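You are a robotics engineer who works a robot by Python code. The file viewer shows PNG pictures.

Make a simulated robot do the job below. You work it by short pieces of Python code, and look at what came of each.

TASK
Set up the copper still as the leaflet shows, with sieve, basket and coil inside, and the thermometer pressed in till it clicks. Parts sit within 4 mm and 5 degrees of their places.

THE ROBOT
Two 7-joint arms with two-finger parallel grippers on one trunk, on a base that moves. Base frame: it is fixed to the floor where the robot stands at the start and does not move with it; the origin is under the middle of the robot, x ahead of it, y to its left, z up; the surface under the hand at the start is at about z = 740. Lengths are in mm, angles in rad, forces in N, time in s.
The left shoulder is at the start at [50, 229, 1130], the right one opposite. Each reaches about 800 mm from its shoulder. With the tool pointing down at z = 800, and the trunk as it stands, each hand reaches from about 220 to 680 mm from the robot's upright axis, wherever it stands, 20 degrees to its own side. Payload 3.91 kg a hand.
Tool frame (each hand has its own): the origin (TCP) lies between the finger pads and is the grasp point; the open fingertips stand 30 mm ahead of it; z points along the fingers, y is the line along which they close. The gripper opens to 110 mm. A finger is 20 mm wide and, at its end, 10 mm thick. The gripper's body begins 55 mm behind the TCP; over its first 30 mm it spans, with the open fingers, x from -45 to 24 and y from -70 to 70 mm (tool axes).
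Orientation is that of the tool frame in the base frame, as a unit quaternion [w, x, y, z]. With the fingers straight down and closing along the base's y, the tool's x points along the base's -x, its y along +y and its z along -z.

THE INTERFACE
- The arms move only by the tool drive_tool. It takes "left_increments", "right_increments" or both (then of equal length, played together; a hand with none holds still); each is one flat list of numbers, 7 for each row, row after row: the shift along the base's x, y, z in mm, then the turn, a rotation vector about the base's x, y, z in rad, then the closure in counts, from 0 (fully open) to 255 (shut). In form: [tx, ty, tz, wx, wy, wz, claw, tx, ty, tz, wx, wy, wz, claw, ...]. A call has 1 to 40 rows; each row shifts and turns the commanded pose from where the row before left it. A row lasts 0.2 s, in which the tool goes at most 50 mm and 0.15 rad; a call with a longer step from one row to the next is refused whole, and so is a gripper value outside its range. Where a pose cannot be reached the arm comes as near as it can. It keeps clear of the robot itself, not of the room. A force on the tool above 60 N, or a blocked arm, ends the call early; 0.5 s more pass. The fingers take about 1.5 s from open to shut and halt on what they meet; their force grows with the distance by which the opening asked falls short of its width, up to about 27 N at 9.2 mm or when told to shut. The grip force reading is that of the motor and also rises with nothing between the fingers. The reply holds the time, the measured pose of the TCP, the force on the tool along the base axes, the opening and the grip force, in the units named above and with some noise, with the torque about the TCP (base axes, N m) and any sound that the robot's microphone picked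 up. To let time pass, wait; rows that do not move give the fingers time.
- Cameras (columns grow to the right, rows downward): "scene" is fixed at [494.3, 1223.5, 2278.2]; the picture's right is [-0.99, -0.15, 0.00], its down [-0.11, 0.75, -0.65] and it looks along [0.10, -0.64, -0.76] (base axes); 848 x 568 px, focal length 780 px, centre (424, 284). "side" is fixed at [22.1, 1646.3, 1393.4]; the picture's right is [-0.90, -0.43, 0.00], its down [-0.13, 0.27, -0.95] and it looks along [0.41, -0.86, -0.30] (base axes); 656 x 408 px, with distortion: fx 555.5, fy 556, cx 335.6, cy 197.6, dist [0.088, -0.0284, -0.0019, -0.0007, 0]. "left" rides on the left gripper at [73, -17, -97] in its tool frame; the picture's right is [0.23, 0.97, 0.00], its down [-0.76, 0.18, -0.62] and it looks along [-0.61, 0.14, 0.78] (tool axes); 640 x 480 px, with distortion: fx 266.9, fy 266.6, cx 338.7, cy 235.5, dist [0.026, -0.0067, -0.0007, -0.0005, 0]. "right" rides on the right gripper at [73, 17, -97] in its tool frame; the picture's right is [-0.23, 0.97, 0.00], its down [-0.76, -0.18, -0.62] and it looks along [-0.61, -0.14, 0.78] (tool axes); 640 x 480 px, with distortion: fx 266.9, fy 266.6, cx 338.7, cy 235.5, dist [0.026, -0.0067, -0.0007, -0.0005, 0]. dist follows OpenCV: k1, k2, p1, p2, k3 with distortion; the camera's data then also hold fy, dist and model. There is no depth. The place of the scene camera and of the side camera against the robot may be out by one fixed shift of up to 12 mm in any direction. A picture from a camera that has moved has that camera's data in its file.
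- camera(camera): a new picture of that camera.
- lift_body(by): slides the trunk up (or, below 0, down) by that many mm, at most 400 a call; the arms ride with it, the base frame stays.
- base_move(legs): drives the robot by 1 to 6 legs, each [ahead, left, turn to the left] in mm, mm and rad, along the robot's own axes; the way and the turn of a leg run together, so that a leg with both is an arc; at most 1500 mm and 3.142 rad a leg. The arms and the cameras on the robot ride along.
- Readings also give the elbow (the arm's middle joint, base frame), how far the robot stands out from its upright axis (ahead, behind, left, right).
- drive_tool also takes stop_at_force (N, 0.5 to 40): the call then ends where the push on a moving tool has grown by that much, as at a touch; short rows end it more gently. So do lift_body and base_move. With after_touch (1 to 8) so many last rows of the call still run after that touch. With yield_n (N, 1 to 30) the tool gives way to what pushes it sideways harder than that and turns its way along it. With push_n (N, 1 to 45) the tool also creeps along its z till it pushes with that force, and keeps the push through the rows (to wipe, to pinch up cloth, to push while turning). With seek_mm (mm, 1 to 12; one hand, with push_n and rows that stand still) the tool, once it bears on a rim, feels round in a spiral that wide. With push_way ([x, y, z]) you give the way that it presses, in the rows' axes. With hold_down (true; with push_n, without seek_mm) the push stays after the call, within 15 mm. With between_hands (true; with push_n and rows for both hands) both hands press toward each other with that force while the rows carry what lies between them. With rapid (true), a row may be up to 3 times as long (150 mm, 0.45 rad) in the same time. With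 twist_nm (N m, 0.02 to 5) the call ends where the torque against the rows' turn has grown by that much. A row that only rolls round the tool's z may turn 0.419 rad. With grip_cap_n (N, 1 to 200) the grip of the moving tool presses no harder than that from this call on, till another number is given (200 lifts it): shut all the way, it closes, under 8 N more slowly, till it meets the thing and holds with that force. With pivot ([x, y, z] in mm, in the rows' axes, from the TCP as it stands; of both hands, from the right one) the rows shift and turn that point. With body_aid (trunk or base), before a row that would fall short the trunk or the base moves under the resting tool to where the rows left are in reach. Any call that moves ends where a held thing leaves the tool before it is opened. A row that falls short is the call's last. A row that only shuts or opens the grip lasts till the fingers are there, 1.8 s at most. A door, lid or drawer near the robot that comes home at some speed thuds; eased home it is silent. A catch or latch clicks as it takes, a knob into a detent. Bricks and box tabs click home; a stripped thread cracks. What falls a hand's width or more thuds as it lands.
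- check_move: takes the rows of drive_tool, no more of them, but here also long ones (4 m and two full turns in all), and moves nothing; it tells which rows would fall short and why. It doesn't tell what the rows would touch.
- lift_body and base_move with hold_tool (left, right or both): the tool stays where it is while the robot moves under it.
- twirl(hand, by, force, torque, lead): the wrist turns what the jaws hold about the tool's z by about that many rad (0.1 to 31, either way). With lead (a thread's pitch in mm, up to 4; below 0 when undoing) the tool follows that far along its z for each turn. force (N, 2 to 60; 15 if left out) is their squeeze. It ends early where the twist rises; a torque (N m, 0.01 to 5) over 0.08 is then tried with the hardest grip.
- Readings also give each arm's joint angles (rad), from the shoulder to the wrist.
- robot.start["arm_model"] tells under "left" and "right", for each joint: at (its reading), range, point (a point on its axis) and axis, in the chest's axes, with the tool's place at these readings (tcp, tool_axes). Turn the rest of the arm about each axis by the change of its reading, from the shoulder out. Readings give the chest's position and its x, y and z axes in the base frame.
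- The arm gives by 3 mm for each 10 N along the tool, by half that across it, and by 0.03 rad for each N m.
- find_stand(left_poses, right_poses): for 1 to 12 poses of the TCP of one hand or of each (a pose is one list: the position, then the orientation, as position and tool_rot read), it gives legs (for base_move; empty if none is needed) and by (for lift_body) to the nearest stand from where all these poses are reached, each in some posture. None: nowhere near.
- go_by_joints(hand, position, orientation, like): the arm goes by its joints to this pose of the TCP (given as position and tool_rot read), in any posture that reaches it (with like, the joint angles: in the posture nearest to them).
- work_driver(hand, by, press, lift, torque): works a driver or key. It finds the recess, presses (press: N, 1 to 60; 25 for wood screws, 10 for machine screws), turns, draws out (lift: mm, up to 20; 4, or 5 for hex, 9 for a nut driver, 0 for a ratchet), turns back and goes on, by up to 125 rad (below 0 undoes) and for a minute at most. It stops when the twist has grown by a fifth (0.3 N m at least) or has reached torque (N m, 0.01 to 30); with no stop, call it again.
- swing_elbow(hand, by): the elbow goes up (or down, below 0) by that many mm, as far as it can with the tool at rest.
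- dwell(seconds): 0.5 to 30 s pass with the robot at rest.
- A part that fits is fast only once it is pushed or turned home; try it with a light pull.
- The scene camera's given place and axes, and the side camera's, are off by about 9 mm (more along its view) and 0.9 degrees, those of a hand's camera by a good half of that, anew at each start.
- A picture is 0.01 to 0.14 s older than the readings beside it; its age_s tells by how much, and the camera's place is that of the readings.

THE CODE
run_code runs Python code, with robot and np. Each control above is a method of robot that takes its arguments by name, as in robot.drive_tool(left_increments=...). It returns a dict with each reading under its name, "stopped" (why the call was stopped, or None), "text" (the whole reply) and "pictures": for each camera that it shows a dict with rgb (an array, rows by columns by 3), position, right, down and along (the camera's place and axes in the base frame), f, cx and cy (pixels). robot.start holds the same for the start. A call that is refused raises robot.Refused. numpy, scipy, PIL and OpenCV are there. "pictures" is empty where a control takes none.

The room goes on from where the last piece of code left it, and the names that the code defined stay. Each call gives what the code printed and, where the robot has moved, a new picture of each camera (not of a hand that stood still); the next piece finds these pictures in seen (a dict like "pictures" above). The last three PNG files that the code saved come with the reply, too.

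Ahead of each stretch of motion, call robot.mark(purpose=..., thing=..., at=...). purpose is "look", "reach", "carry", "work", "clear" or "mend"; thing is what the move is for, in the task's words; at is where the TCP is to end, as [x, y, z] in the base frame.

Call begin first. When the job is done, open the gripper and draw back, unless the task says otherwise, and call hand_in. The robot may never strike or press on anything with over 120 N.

Request:
begin()

```text
The code runs in /workdir/runs/start0.
time_s: 0.0
left_position: [497.9, 131.2, 1045.8]
left_tool_rot: [0.0, 0.0, 1.0, 0.0]
left_contact_force: [0.2, -0.3, 0.5]
left_ft_torque: [-0.02, 0.0, 0.01]
left_finger_gap: 110.0
left_gripper_force: 0.0
left_joint angles: [1.838, 0.531, -1.621, 1.51, -1.347, 1.669, -2.155]
left_elbow: [318.5, 370.3, 1201.2]
right_position: [391.5, -279.9, 1073.4]
right_tool_rot: [0.0, 0.0, 1.0, -0.001]
right_contact_force: [0.3, -0.6, -0.2]
right_ft_torque: [0.02, 0.03, -0.01]
right_finger_gap: 110.3
right_gripper_force: 0.0
right_joint angles: [-0.379, 2.339, 0.496, 1.974, -0.911, 1.307, -2.489]
right_elbow: [145.9, -444.1, 1329.7]
trunk travel left (down, up): [-350.0, 153.0]
robot x, y, heading: [-0.9, -1.6, 0.001]
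stands out: [546.0, 295.0, 432.0, 520.0]
chest position: [-0.2, 1.3, 1130.0]
chest axes: [[1.0, 0.0, 0.0], [0.0, 1.0, 0.0], [0.0, 0.0, 1.0]]
at 0 s; pictures: scene, right, left, side
```

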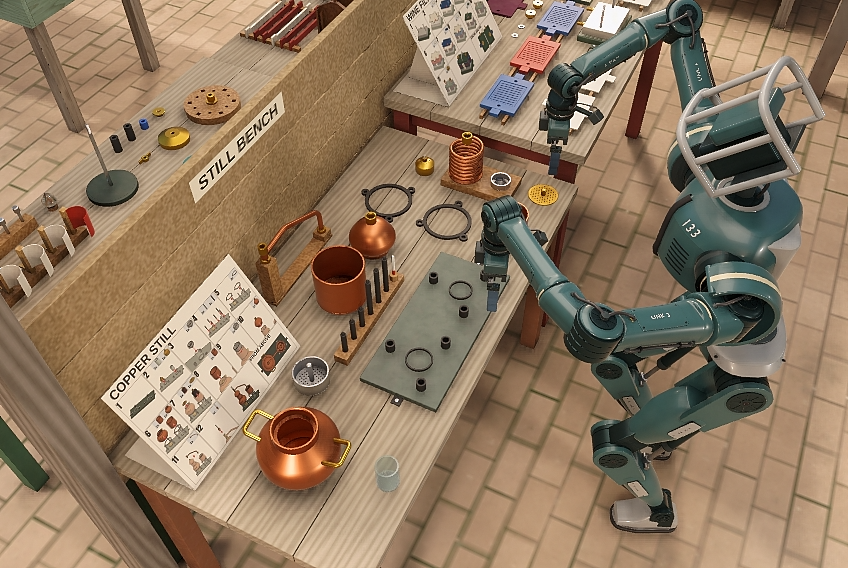

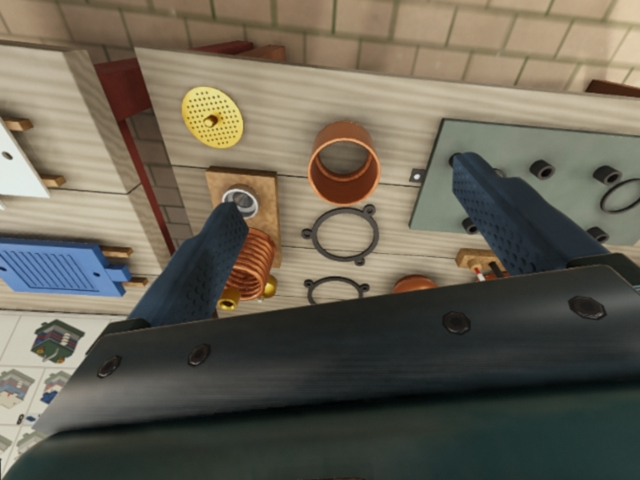

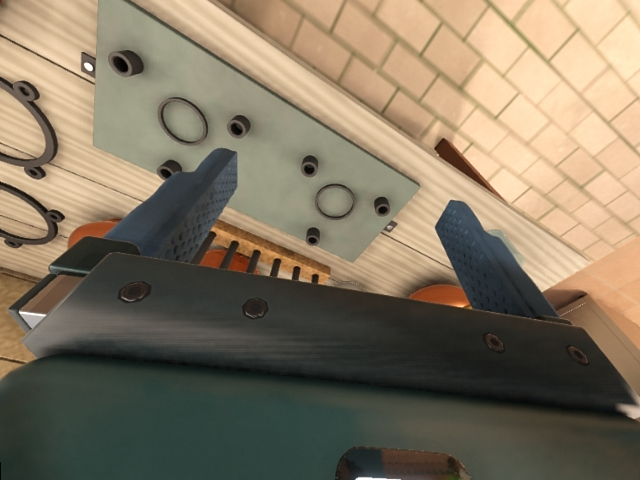

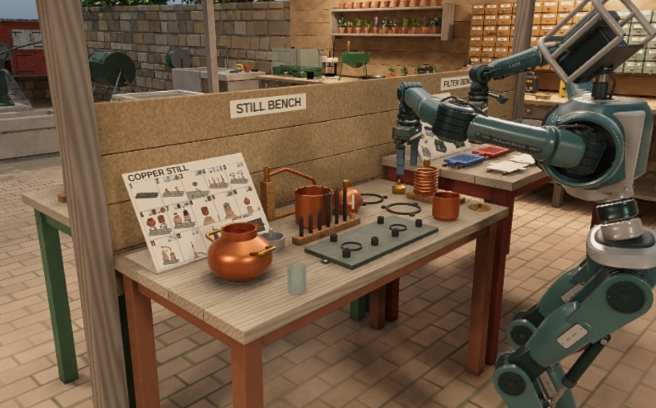

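```python
from PIL import Image
import cv2, os
print(os.getcwd())
print(robot.start.keys())
for k,v in robot.start['pictures'].items():
    print(k,{a:(b if a!='rgb' else b.shape) for a,b in v.items()})
P0=robot.start['pictures']
def crop(p,box,s,name):
    im=Image.fromarray(p['rgb'] if isinstance(p,dict) else p).crop(box)
    im=im.resize((int(im.width*s),int(im.height*s)),Image.BICUBIC); im.save(name)
crop(P0['scene'],(90,240,310,500),5,'a.png')
crop(P0['scene'],(230,110,590,430),4,'b.png')
crop(P0['side'],(110,140,510,310),4,'c.png')
print(robot.start['arm_model'])
```

```text
/workdir/runs/start0
dict_keys(['stopped', 'text', 'time_s', 'left_position', 'left_tool_rot', 'left_contact_force', 'left_ft_torque', 'left_finger_gap', 'left_gripper_force', 'left_joint angles', 'left_elbow', 'right_position', 'right_tool_rot', 'right_contact_force', 'right_ft_torque', 'right_finger_gap', 'right_gripper_force', 'right_joint angles', 'right_elbow', 'trunk travel left (down, up)', 'robot x, y, heading', 'stands out', 'chest position', 'chest axes', 'pictures', 'arm_model'])
scene {'position': array([ 494.3, 1223.5, 2278.2]), 'right': array([-0.9887, -0.1499,  0.    ]), 'down': array([-0.1138,  0.751 , -0.6504]), 'along': array([ 0.0975, -0.6431, -0.7596]), 'f': 780.3, 'cx': 424.0, 'cy': 284.0, 'age_s': 0.023, 'rgb': (568, 848, 3)}
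right {'position': array([ 317.8, -261.9, 1170.5]), 'right': array([2.272e-01, 9.739e-01, 3.000e-04]), 'down': array([ 0.7622, -0.1779,  0.6224]), 'along': array([ 0.6062, -0.1412, -0.7827]), 'f': 266.9, 'cx': 338.7, 'cy': 235.5, 'fy': 266.6, 'dist': array([ 0.026 , -0.0067, -0.0007, -0.0005,  0.    ]), 'model': 'radial', 'age_s': 0.034, 'rgb': (480, 640, 3)}
left {'position': array([ 424.4,  113.9, 1142.4]), 'right': array([-0.2285,  0.9735,  0.0011]), 'down': array([0.7606, 0.1779, 0.6244]), 'along': array([ 0.6077,  0.1436, -0.7811]), 'f': 266.9, 'cx': 338.7, 'cy': 235.5, 'fy': 266.6, 'dist': array([ 0.026 , -0.0067, -0.0007, -0.0005,  0.    ]), 'model': 'radial', 'age_s': 0.037, 'rgb': (480, 640, 3)}
side {'position': array([  22.1, 1646.3, 1393.4]), 'right': array([-0.9046, -0.4264,  0.    ]), 'down': array([-0.1266,  0.2685, -0.9549]), 'along': array([ 0.4071, -0.8638, -0.2969]), 'f': 555.5, 'cx': 335.6, 'cy': 197.6, 'fy': 556.0, 'dist': array([ 0.088 , -0.0284, -0.0019, -0.0007,  0.    ]), 'model': 'radial', 'age_s': 0.033, 'rgb': (408, 656, 3)}
{'left': {'at': [1.83713, 0.53041, -1.62124, 1.51058, -1.34687, 1.66836, -2.15566], 'range': [[-1.15192, 2.96706], [-0.40143, 2.56563], [-2.56563, 2.56563], [0.03491, 2.51327], [-2.86234, 2.86234], [-2.00713, 2.00713], [-3.00197, 3.00197]], 'point': [[50.0, 164.6, 0.0], [50.0, 229.0, 0.0], [127.4, 276.1, 21.1], [318.0, 368.6, 72.1], [386.8, 300.1, 85.9], [499.0, 130.9, 105.8], [499.0, 130.9, 50.8]], 'axis': [[0.0, -1.0, 0.0], [-0.2632, 0.0, 0.9647], [-0.8322, -0.5059, -0.227], [0.2382, 0.0435, -0.9702], [-0.5499, 0.8295, -0.0978], [0.8334, 0.5526, 0.0006], [-0.0007, 0.0, 1.0]], 'slides': [False, False, False, False, False, False, False], 'tcp': [499.1, 130.9, -84.2], 'tool_axes': [[-1.0, -0.0006, -0.0007], [-0.0006, 1.0, 0.0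], [0.0007, 0.0, -1.0]]}, 'right': {'at': [-0.37839, 2.33961, 0.49585, 1.97467, -0.91159, 1.30725, -2.48866], 'range': [[-1.15192, 2.96706], [-0.40143, 2.56563], [-2.56563, 2.56563], [0.03491, 2.51327], [-2.86234, 2.86234], [-2.00713, 2.00713], [-3.00197, 3.00197]], 'point': [[50.0, -164.6, 0.0], [50.0, -229.0, 0.0], [73.9, -295.8, 60.1], [148.5, -445.2, 200.1], [234.2, -399.5, 187.0], [390.7, -279.8, 133.8], [390.7, -279.8, 78.8]], 'axis': [[0.0, -1.0, 0.0], [-0.9293, 0.0, 0.3694], [0.2568, -0.7188, 0.6461], [-0.2086, 0.6115, 0.7632], [0.7668, 0.5867, -0.2604], [-0.6077, 0.7942, 0.0001], [0.0, 0.0001, -1.0]], 'slides': [False, False, False, False, False, False, False], 'tcp': [390.7, -279.8, -56.2], 'tool_axes': [[-1.0, -0.0002, 0.0], [-0.0002, 1.0, 0.0001], [0.0, 0.0001, -1.0]]}}
at 0 s; pictures: a.png, b.png, c.png
```

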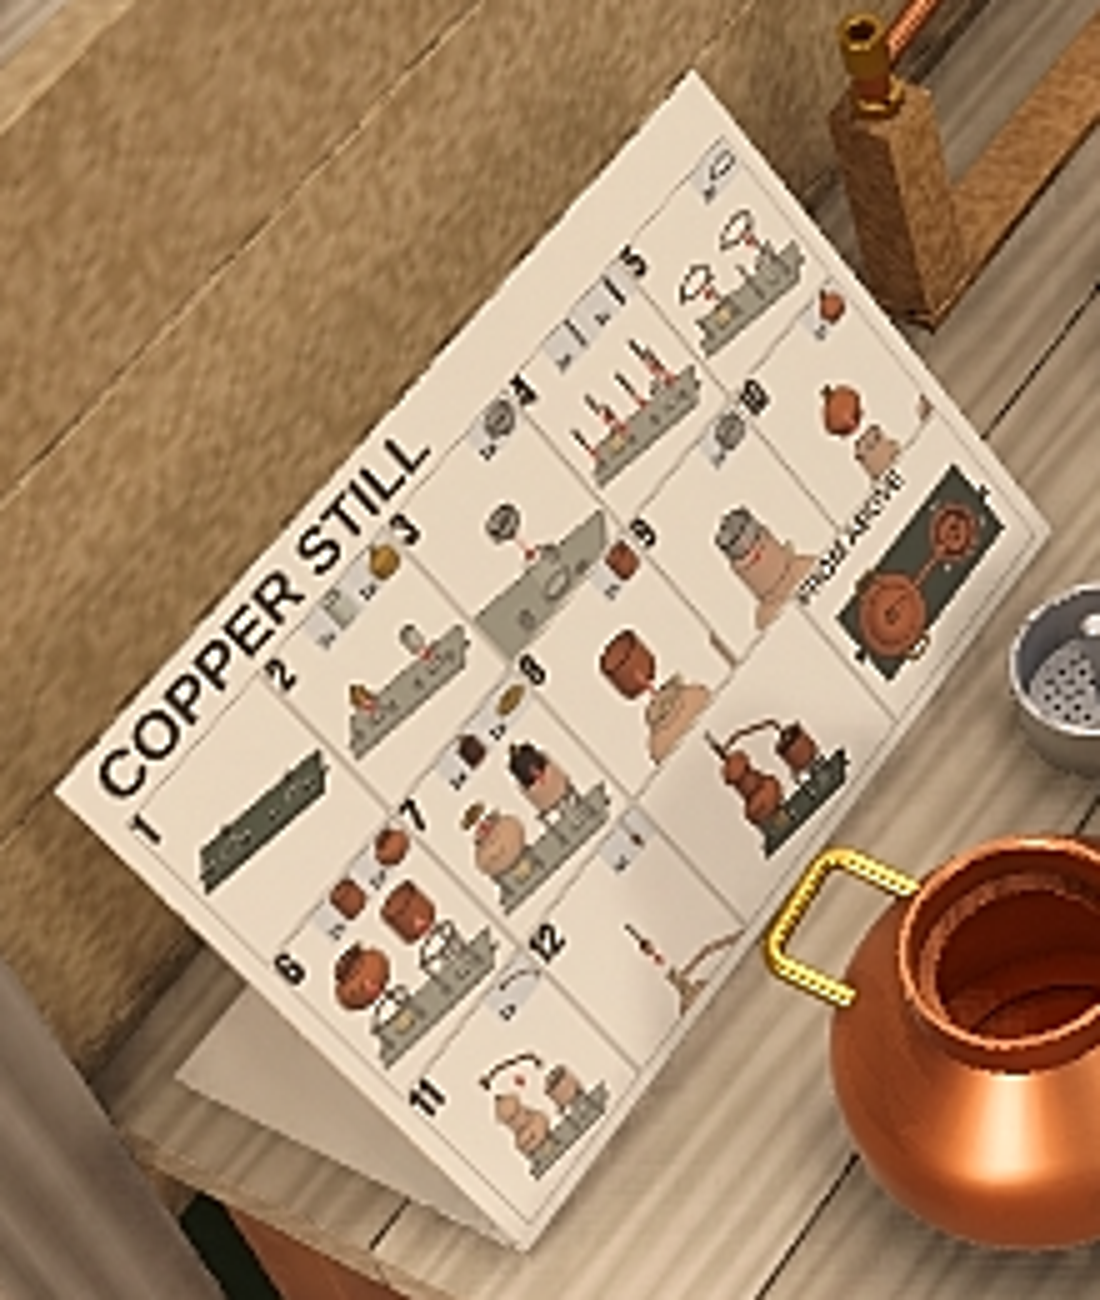

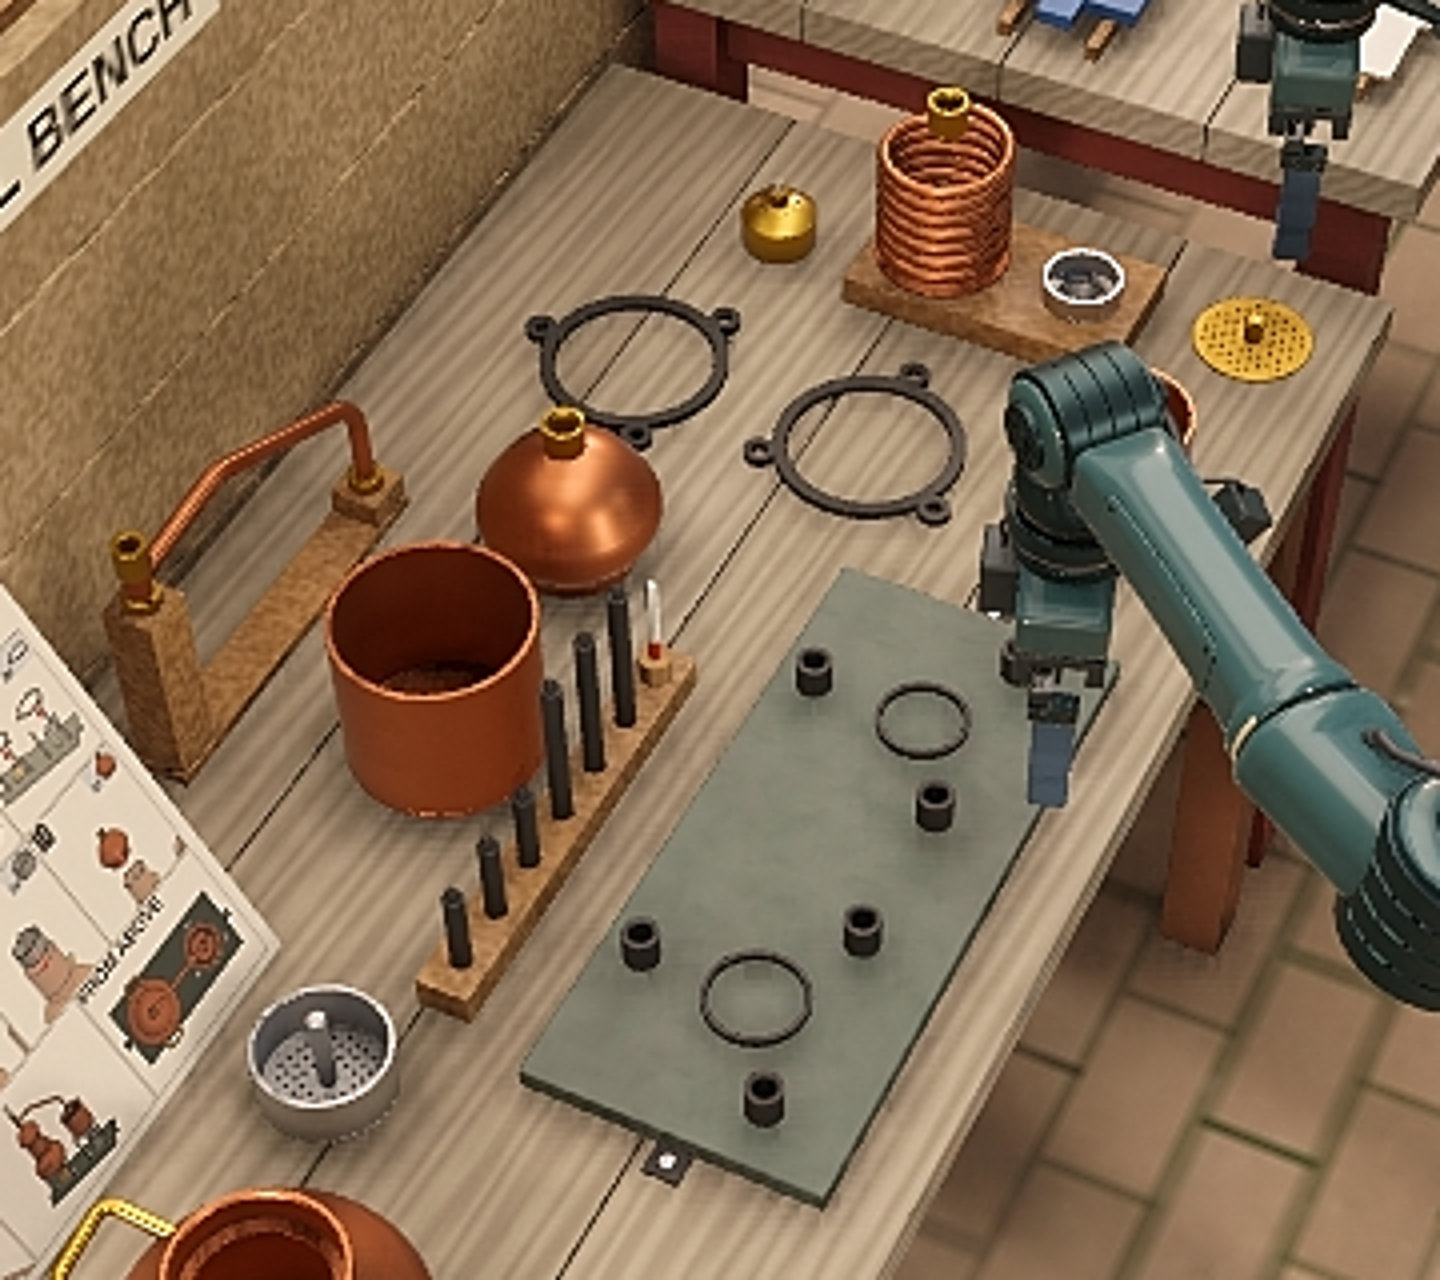

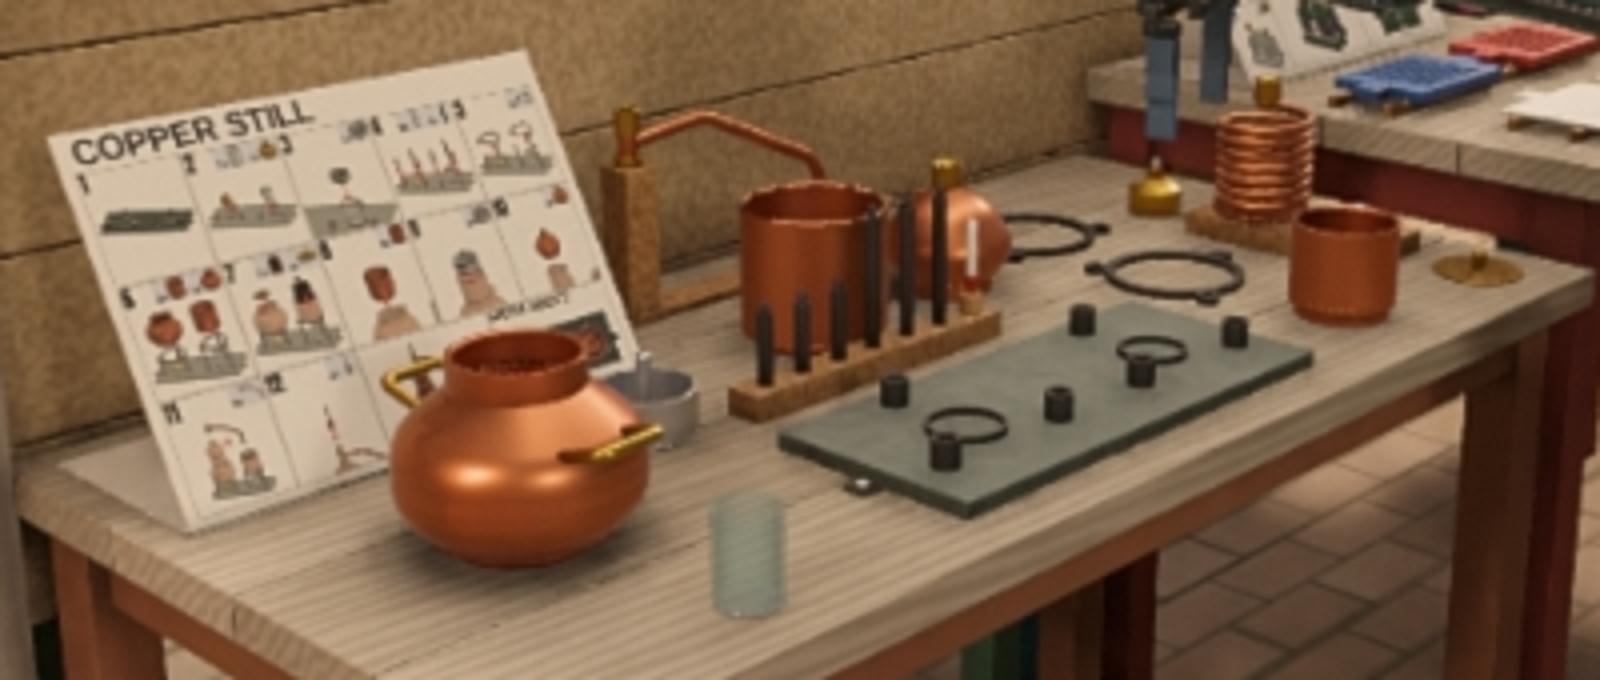

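```python
def avg(cam,n=8):
    ps=[robot.camera(camera=cam)['pictures'][cam] for i in range(n)]
    p=dict(ps[-1]); p['rgb']=np.clip(np.mean([q['rgb'].astype(float) for q in ps],0),0,255).astype(np.uint8)
    return p
S0=avg('scene',12); D0=avg('side',12); L0=avg('left',6); R0=avg('right',6)
src=np.float32([[90+55/5,240+793/5],[90+693/5,240+69/5],[90+1049/5,240+527/5],[90+524/5,240+1252/5]])-0.5
dst=np.float32([[0,0],[1800,0],[1800,1250],[0,1250]])
H=cv2.getPerspectiveTransform(src,dst)
Image.fromarray(cv2.warpPerspective(S0['rgb'],H,(1800,1250),flags=cv2.INTER_LANCZOS4)).save('a.png')
crop(R0,(160,60,520,320),4,'b.png')
crop(L0,(0,0,440,320),3.5,'c.png')
```

```text
at 0 s; pictures: a.png, b.png, c.png
```

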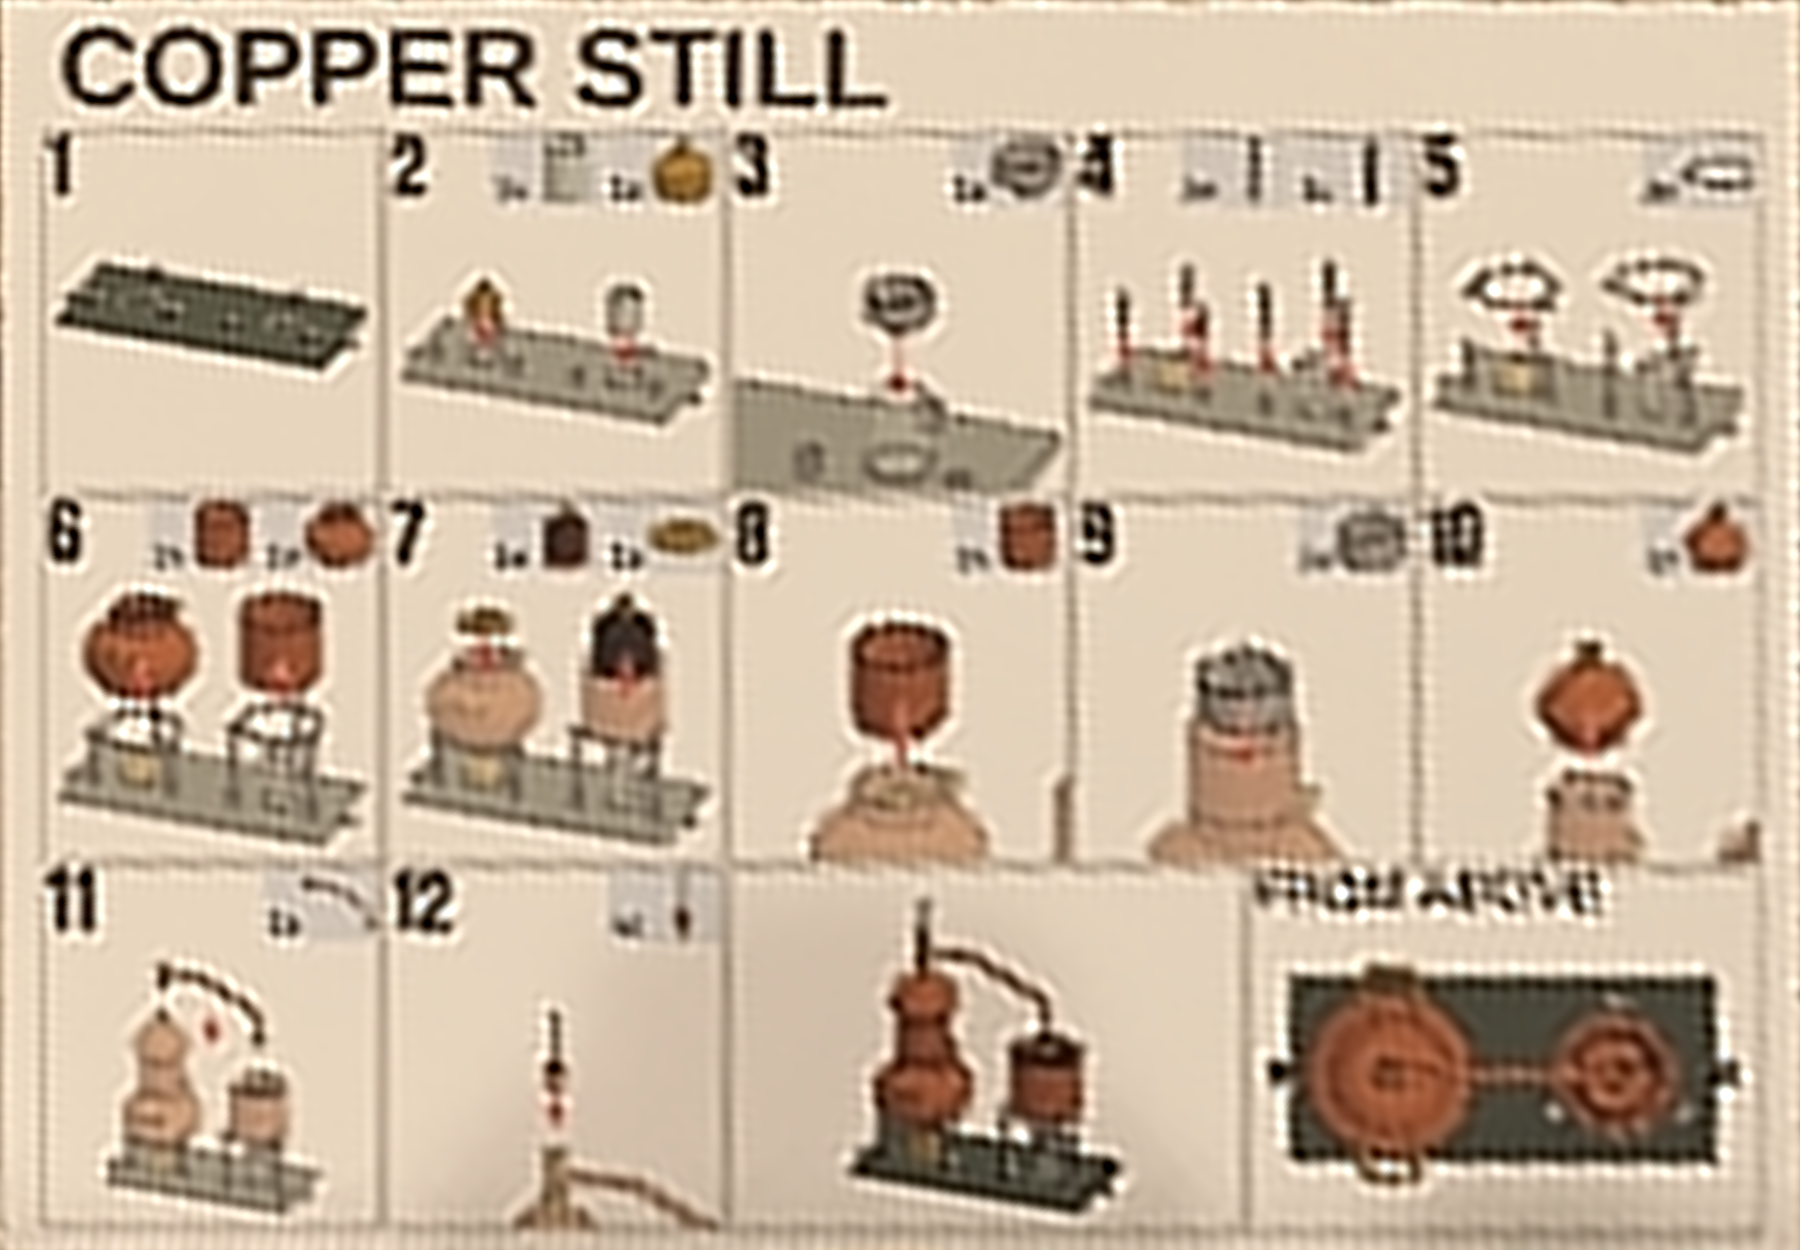

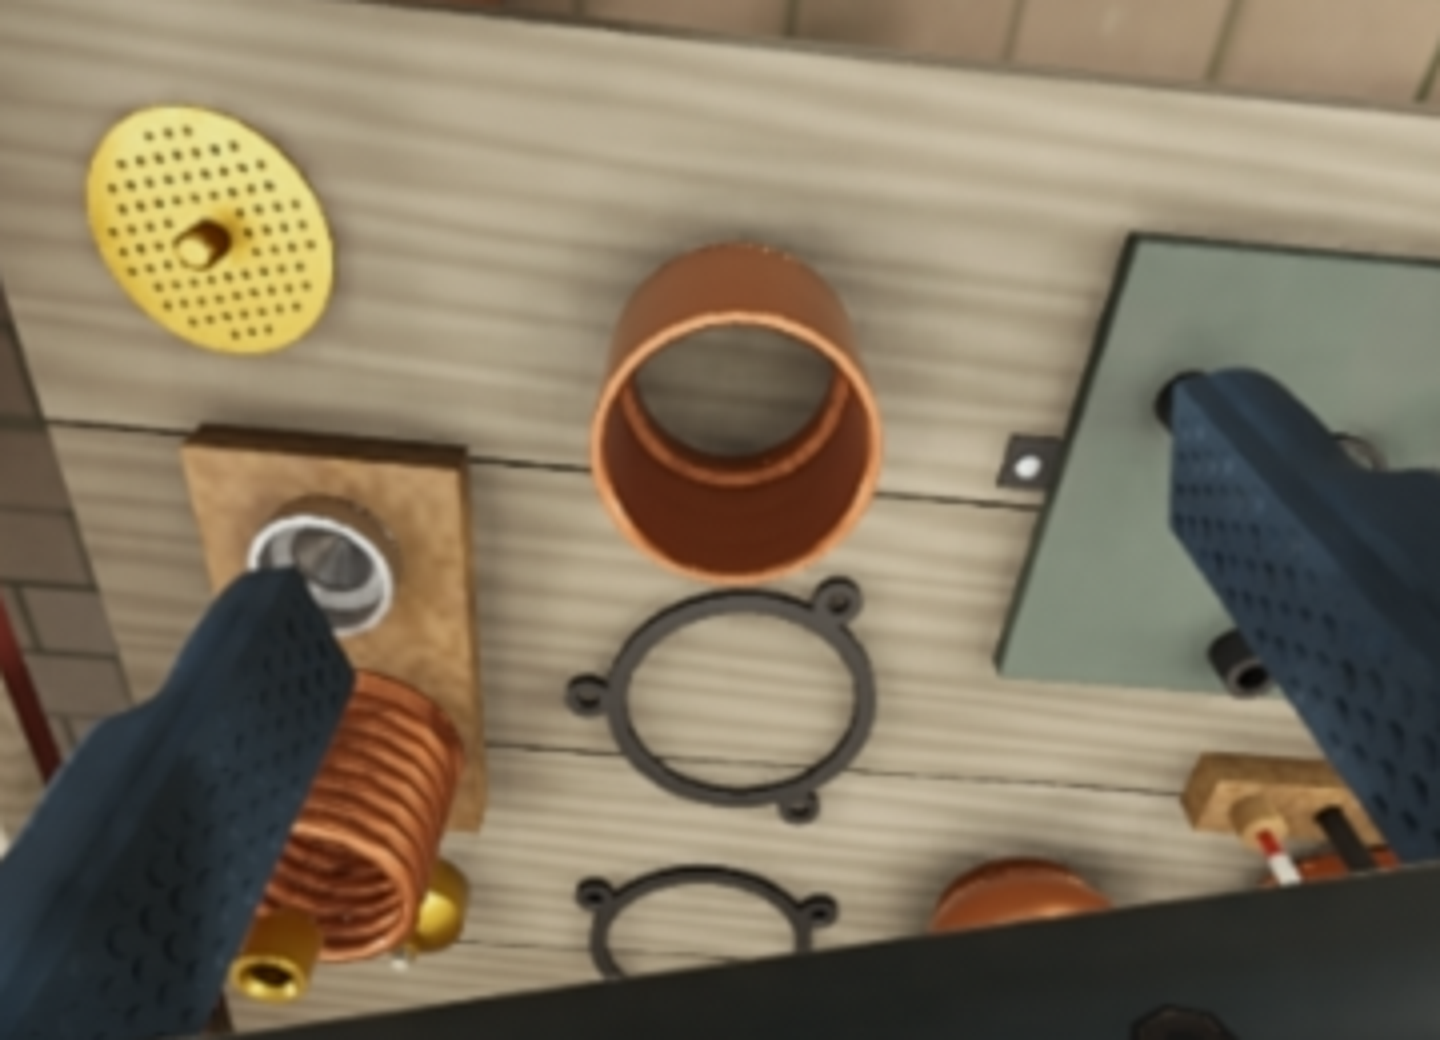

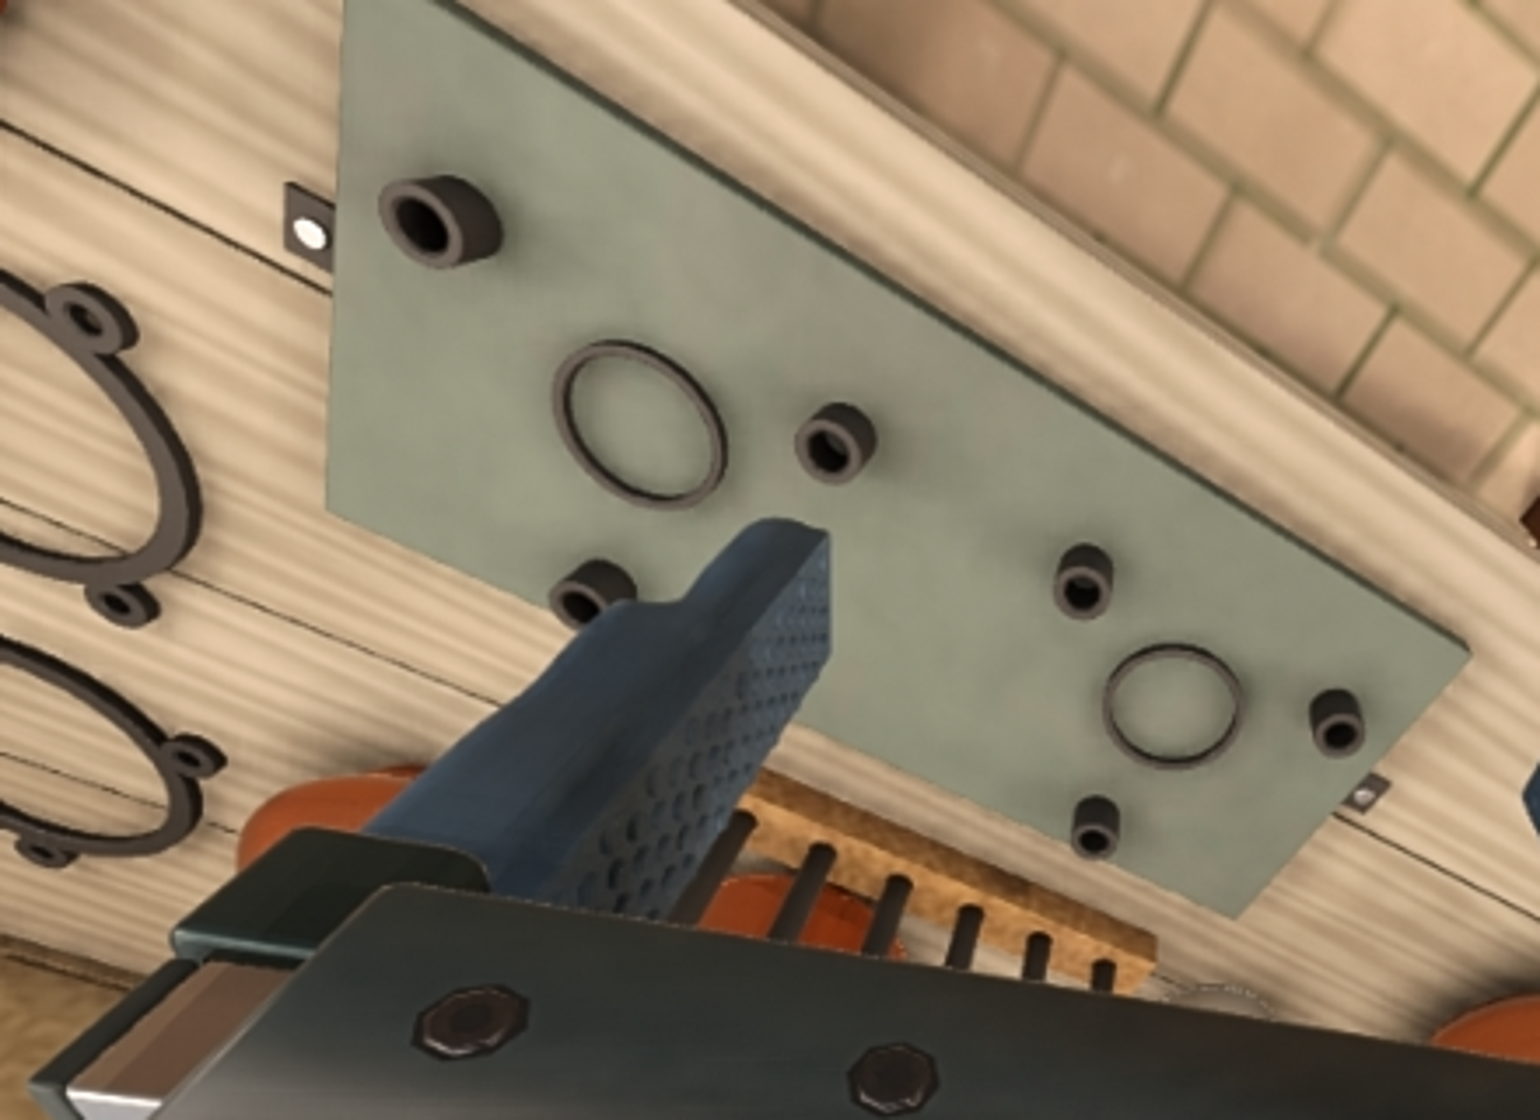

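```python
from scipy.spatial.transform import Rotation as Rot
from scipy.optimize import least_squares
from PIL import ImageDraw
def camR(p): 
    M=np.array([p['right'],p['down'],p['along']],float)
    u,s,vt=np.linalg.svd(M); return u@vt
def Kd(p):
    return np.array([[p['f'],0,p['cx']],[0,p.get('fy',p['f']),p['cy']],[0,0,1.]]), np.array(p.get('dist',np.zeros(5)),float)
def proj(p,X):
    X=np.atleast_2d(np.array(X,float)); c=(X-p['position'])@camR(p).T
    x=c[:,0]/c[:,2]; y=c[:,1]/c[:,2]; K,d=Kd(p); r2=x*x+y*y
    k=1+d[0]*r2+d[1]*r2*r2+d[4]*r2**3
    xd=x*k+2*d[2]*x*y+d[3]*(r2+2*x*x); yd=y*k+d[2]*(r2+2*y*y)+2*d[3]*x*y
    return np.c_[K[0,0]*xd+K[0,2],K[1,1]*yd+K[1,2]]
def ray(p,uv):
    K,d=Kd(p); n=cv2.undistortPointsIter(np.array(uv,float).reshape(-1,1,2),K,d,None,None,(3,50,1e-9)).reshape(-1,2)
    v=np.c_[n,np.ones(len(n))]@camR(p); return v/np.linalg.norm(v,axis=1)[:,None]
def onz(p,uv,z):
    v=ray(p,uv); t=(z-p['position'][2])/v[:,2]; r=p['position']+v*t[:,None]; return r[0] if len(r)==1 else r
def tri(obs):
    A=np.zeros((3,3)); b=np.zeros(3)
    for p,uv in obs:
        v=ray(p,uv)[0]; M=np.eye(3)-np.outer(v,v); A+=M; b+=M@p['position']
    X=np.linalg.solve(A,b)
    r=least_squares(lambda X:np.concatenate([proj(p,X)[0]-uv for p,uv in obs]),X)
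    return r.x, np.round(r.fun,1)
np.set_printoptions(precision=2,suppress=True,linewidth=160)
def zoom(p,box,s,name,pts=None,lines=None,grid=10,gamma=1):
    # coordinates: pixel centre i is at coordinate i
    a=p['rgb'] if isinstance(p,dict) else p
    if gamma!=1: a=(255*(a/255.)**gamma).astype(np.uint8)
    im=Image.fromarray(a).crop(box); im=im.resize((int(im.width*s),int(im.height*s)),Image.BICUBIC)
    d=ImageDraw.Draw(im); f=lambda q:((q[0]+0.5-box[0])*s,(q[1]+0.5-box[1])*s)
    if grid:
        for x in range(-(-box[0]//grid)*grid,box[2],grid):
            X=f((x,0))[0]; d.line([(X,0),(X,8)],fill=(0,255,255)); d.text((X+2,8),str(x),fill=(0,255,255))
            for y in range(-(-box[1]//grid)*grid,box[3],grid):
                Y=f((0,y))[1]; d.ellipse([X-1,Y-1,X+1,Y+1],fill=(0,255,255))
        for y in range(-(-box[1]//grid)*grid,box[3],grid):
            Y=f((0,y))[1]; d.line([(0,Y),(8,Y)],fill=(0,255,255)); d.text((10,Y-5),str(y),fill=(0,255,255))
    for L in (lines or []):
        d.line([f(q) for q in L],fill=(0,255,0),width=1)
    for q in (pts if pts is not None else []):
        X,Y=f(q); d.line([(X-5,Y),(X+5,Y)],fill=(255,0,255)); d.line([(X,Y-5),(X,Y+5)],fill=(255,0,255))
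    if name: im.save(name)
    return im
sb=lambda x,y:np.array([230+x/4-.5,110+y/4-.5])
sc=lambda x,y:np.array([110+x/4-.5,140+y/4-.5])
rb=lambda x,y:np.array([160+x/4-.5,60+y/4-.5])
lb=lambda x,y:np.array([x/3.5-.5,y/3.5-.5])
OB={
'sA':dict(S=sb(814,659),D=sc(1082,309),L=lb(579,600),R=rb(1247,677)),
'sB':dict(D=sc(1235,322),L=lb(421,222)),
'sC':dict(S=sb(935,793),D=sc(1141,361),L=lb(829,450)),
'sD':dict(S=sb(862,917),D=sc(1059,392),L=lb(1081,592)),
'sE':dict(S=sb(640,930),D=sc(894,380),L=lb(1094,839)),
'sF':dict(S=sb(763,1086),D=sc(945,439),L=lb(1338,734)),
'ringR':dict(S=sb(923,718),D=sc(1152,349),L=lb(637,425)),
'ringL':dict(S=sb(756,996),D=sc(965,423),L=lb(1172,709)),
'boltL':dict(S=sb(667,1161),D=sc(860,483),L=lb(1364,796)),
'boltR':dict(L=lb(309,233),R=rb(1027,467)),
'cFR':dict(S=sb(843,568),L=lb(327,510),R=rb(1003,675)),
'cFL':dict(S=sb(522,1072),D=sc(778,433),L=lb(1236,918)),
'cNL':dict(S=sb(826,1195),D=sc(968,503),L=lb(1470,655)),
'cNR':dict(D=sc(1312,352),R=rb(1137,238)),
'sieveknob':dict(S=sb(1255,318),D=sc(1480,252),R=rb(197,251)),
'coiltop':dict(S=sb(949,99),D=sc(1269,79),R=rb(270,977)),
'burnertip':dict(S=sb(779,187),D=sc(1156,158),R=rb(401,964)),
'ear1':dict(S=sb(932,509),D=sc(1204,296),L=lb(84,318),R=rb(838,600)),
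'ear2':dict(S=sb(759,450),D=sc(1098,266),L=lb(117,606),R=rb(798,808)),
'ear3':dict(S=sb(914,373),R=rb(586,695)),
'ear4':dict(S=sb(725,318),D=sc(1098,228),R=rb(593,895)),
'ear5':dict(S=sb(636,435),L=lb(191,756),R=rb(819,912)),
'ear6':dict(S=sb(540,327),L=lb(42,851)),
'funnel':dict(S=sb(1084,276),R=rb(320,576)),
'coltop':dict(D=sc(1346,217),R=rb(737,445)),
}
C0=dict(S=S0,D=D0,L=L0,R=R0)
for k,o in OB.items():
    X,e=tri([(C0[c],uv) for c,uv in o.items()]); print(k,X,list(o),e)
```

```text
sA [662.02 -94.98 766.73] ['S', 'D', 'L', 'R'] [ 3.3 -0.4  2.2 -5.   2.9  4.3 -3.7 -3.3]
sB [ 532.09 -144.16  737.96] ['D', 'L'] [ 3.6  0.6 -0.   1.1]
sC [577.24  -2.31 745.74] ['S', 'D', 'L'] [ 1.2  2.8  1.4 -0.3 -1.2  1.5]
sD [609.75 107.47 754.84] ['S', 'D', 'L'] [ 1.   3.   0.7 -1.3 -1.3  1. ]
sE [743.61 136.48 756.7 ] ['S', 'D', 'L'] [-0.2  2.2 -0.2 -2.3 -0.9 -0.5]
sF [650.43 240.13 760.54] ['S', 'D', 'L'] [ 0.7  3.   0.3 -2.3 -1.4  0.4]
ringR [595.   -87.59 721.37] ['S', 'D', 'L'] [ 0.9  1.3  1.8  0.7 -0.7  1.4]
ringL [667.82 161.74 739.02] ['S', 'D', 'L'] [ 0.3  2.3  0.4 -1.5 -1.1  0.4]
boltL [702.62 277.65 729.77] ['S', 'D', 'L'] [ 0.   2.3  0.3 -2.2 -1.  -0.2]
boltR [ 543.85 -178.67  747.15] ['L', 'R'] [-0.9  1.9  0.  -2.9]
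cFR [ 652.01 -200.11  750.61] ['S', 'L', 'R'] [ 5.2 -2.4  1.6  3.4 -2.  -1.8]
cFL [798.75 231.7  736.85] ['S', 'D', 'L'] [-0.7  1.2 -0.3 -2.4 -0.3 -1.4]
cNL [605.91 294.33 739.46] ['S', 'D', 'L'] [ 0.7  3.2  0.9 -2.4 -1.4  0.5]
cNR [ 471.52 -128.63  727.06] ['D', 'R'] [0. 0. 0. 0.]
sieveknob [ 396.25 -493.09  724.47] ['S', 'D', 'R'] [ 2.3  3.3  1.8 -0.7 -0.4  2.3]
coiltop [ 641.69 -534.93  878.66] ['S', 'D', 'R'] [-1.1 -1.2 -1.2 -3.7  0.2 -2.4]
burnertip [ 765.85 -553.9   770.98] ['S', 'D', 'R'] [-0.9 -2.2 -1.1 -2.5  0.7 -3.1]
ear1 [ 599.18 -274.97  736.31] ['S', 'D', 'L', 'R'] [ 5.5 -1.6  4.2 -5.7  2.8  3.6 -3.7 -1.8]
ear2 [ 732.68 -319.45  732.61] ['S', 'D', 'L', 'R'] [ 3.2 -2.4  1.3 -5.1  3.2  2.3 -3.4 -2.1]
ear3 [ 642.14 -408.93  724.8 ] ['S', 'R'] [ 0.3  0.4 -0.1  0.3]
ear4 [ 790.84 -452.09  719.59] ['S', 'D', 'R'] [-1.1  0.2 -0.8 -3.1 -0.3 -2.2]
ear5 [ 819.38 -319.88  736.  ] ['S', 'L', 'R'] [ 3.5 -2.8  2.1  3.  -2.1 -2. ]
ear6 [ 920.   -442.72  719.54] ['S', 'L'] [ 1.4 -4.4  2.  -0.5]
funnel [ 528.61 -496.54  753.56] ['S', 'R'] [ 0.5  0.9 -0.2  0.6]
coltop [ 487.24 -293.5   799.76] ['D', 'R'] [0.5 0.3 0.1 0.2]
at 0 s; pictures: none, as the robot has not moved
```

```python
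def q2R(q): return Rot.from_quat([q[1],q[2],q[3],q[0]]).as_matrix()
def R2q(R):
    q=Rot.from_matrix(R).as_quat(); return [float(q[3]),float(q[0]),float(q[1]),float(q[2])]
r0=robot.camera(camera='scene'); print(r0['text'])
st=robot.start
def fingerpts(st,h):
    R=q2R(st[h+'_tool_rot']); p=np.array(st[h+'_position']); g=st[h+'_finger_gap']/2
    return np.array([p+R@np.array([x,s*(g+t),30]) for s in(-1,1) for t in (0,10) for x in (-10,10)])
a=zoom(S0,(465,235,525,320),10,None,pts=proj(S0,fingerpts(st,'left')))
b=zoom(S0,(530,100,590,185),10,None,pts=proj(S0,fingerpts(st,'right')))
c=zoom(D0,(380,110,440,195),10,None,pts=np.r_[proj(D0,fingerpts(st,'left')),proj(D0,fingerpts(st,'right'))])
def hcat(ims,name):
    W=sum(i.width for i in ims); Hh=max(i.height for i in ims); o=Image.new('RGB',(W,Hh)); x=0
    for i in ims: o.paste(i,(x,0)); x+=i.width
    if name:o.save(name)
    return o
def vcat(ims,name):
    W=max(i.width for i in ims); Hh=sum(i.height for i in ims); o=Image.new('RGB',(W,Hh)); y=0
    for i in ims: o.paste(i,(0,y)); y+=i.height
    if name:o.save(name)
    return o
hcat([a,b,c],'a.png')
hcat([zoom(L0,(170,130,270,250),8,None,pts=proj(L0,fingerpts(st,'left')),gamma=.6),zoom(L0,(420,180,520,300),8,None,pts=proj(L0,fingerpts(st,'left')),gamma=.6)],'b.png')
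hcat([zoom(R0,(170,180,270,300),8,None,pts=proj(R0,fingerpts(st,'right')),gamma=.6),zoom(R0,(430,130,530,250),8,None,pts=proj(R0,fingerpts(st,'right')),gamma=.6)],'c.png')
```

```text
taken
at 0 s; pictures: a.png, b.png, c.png
```

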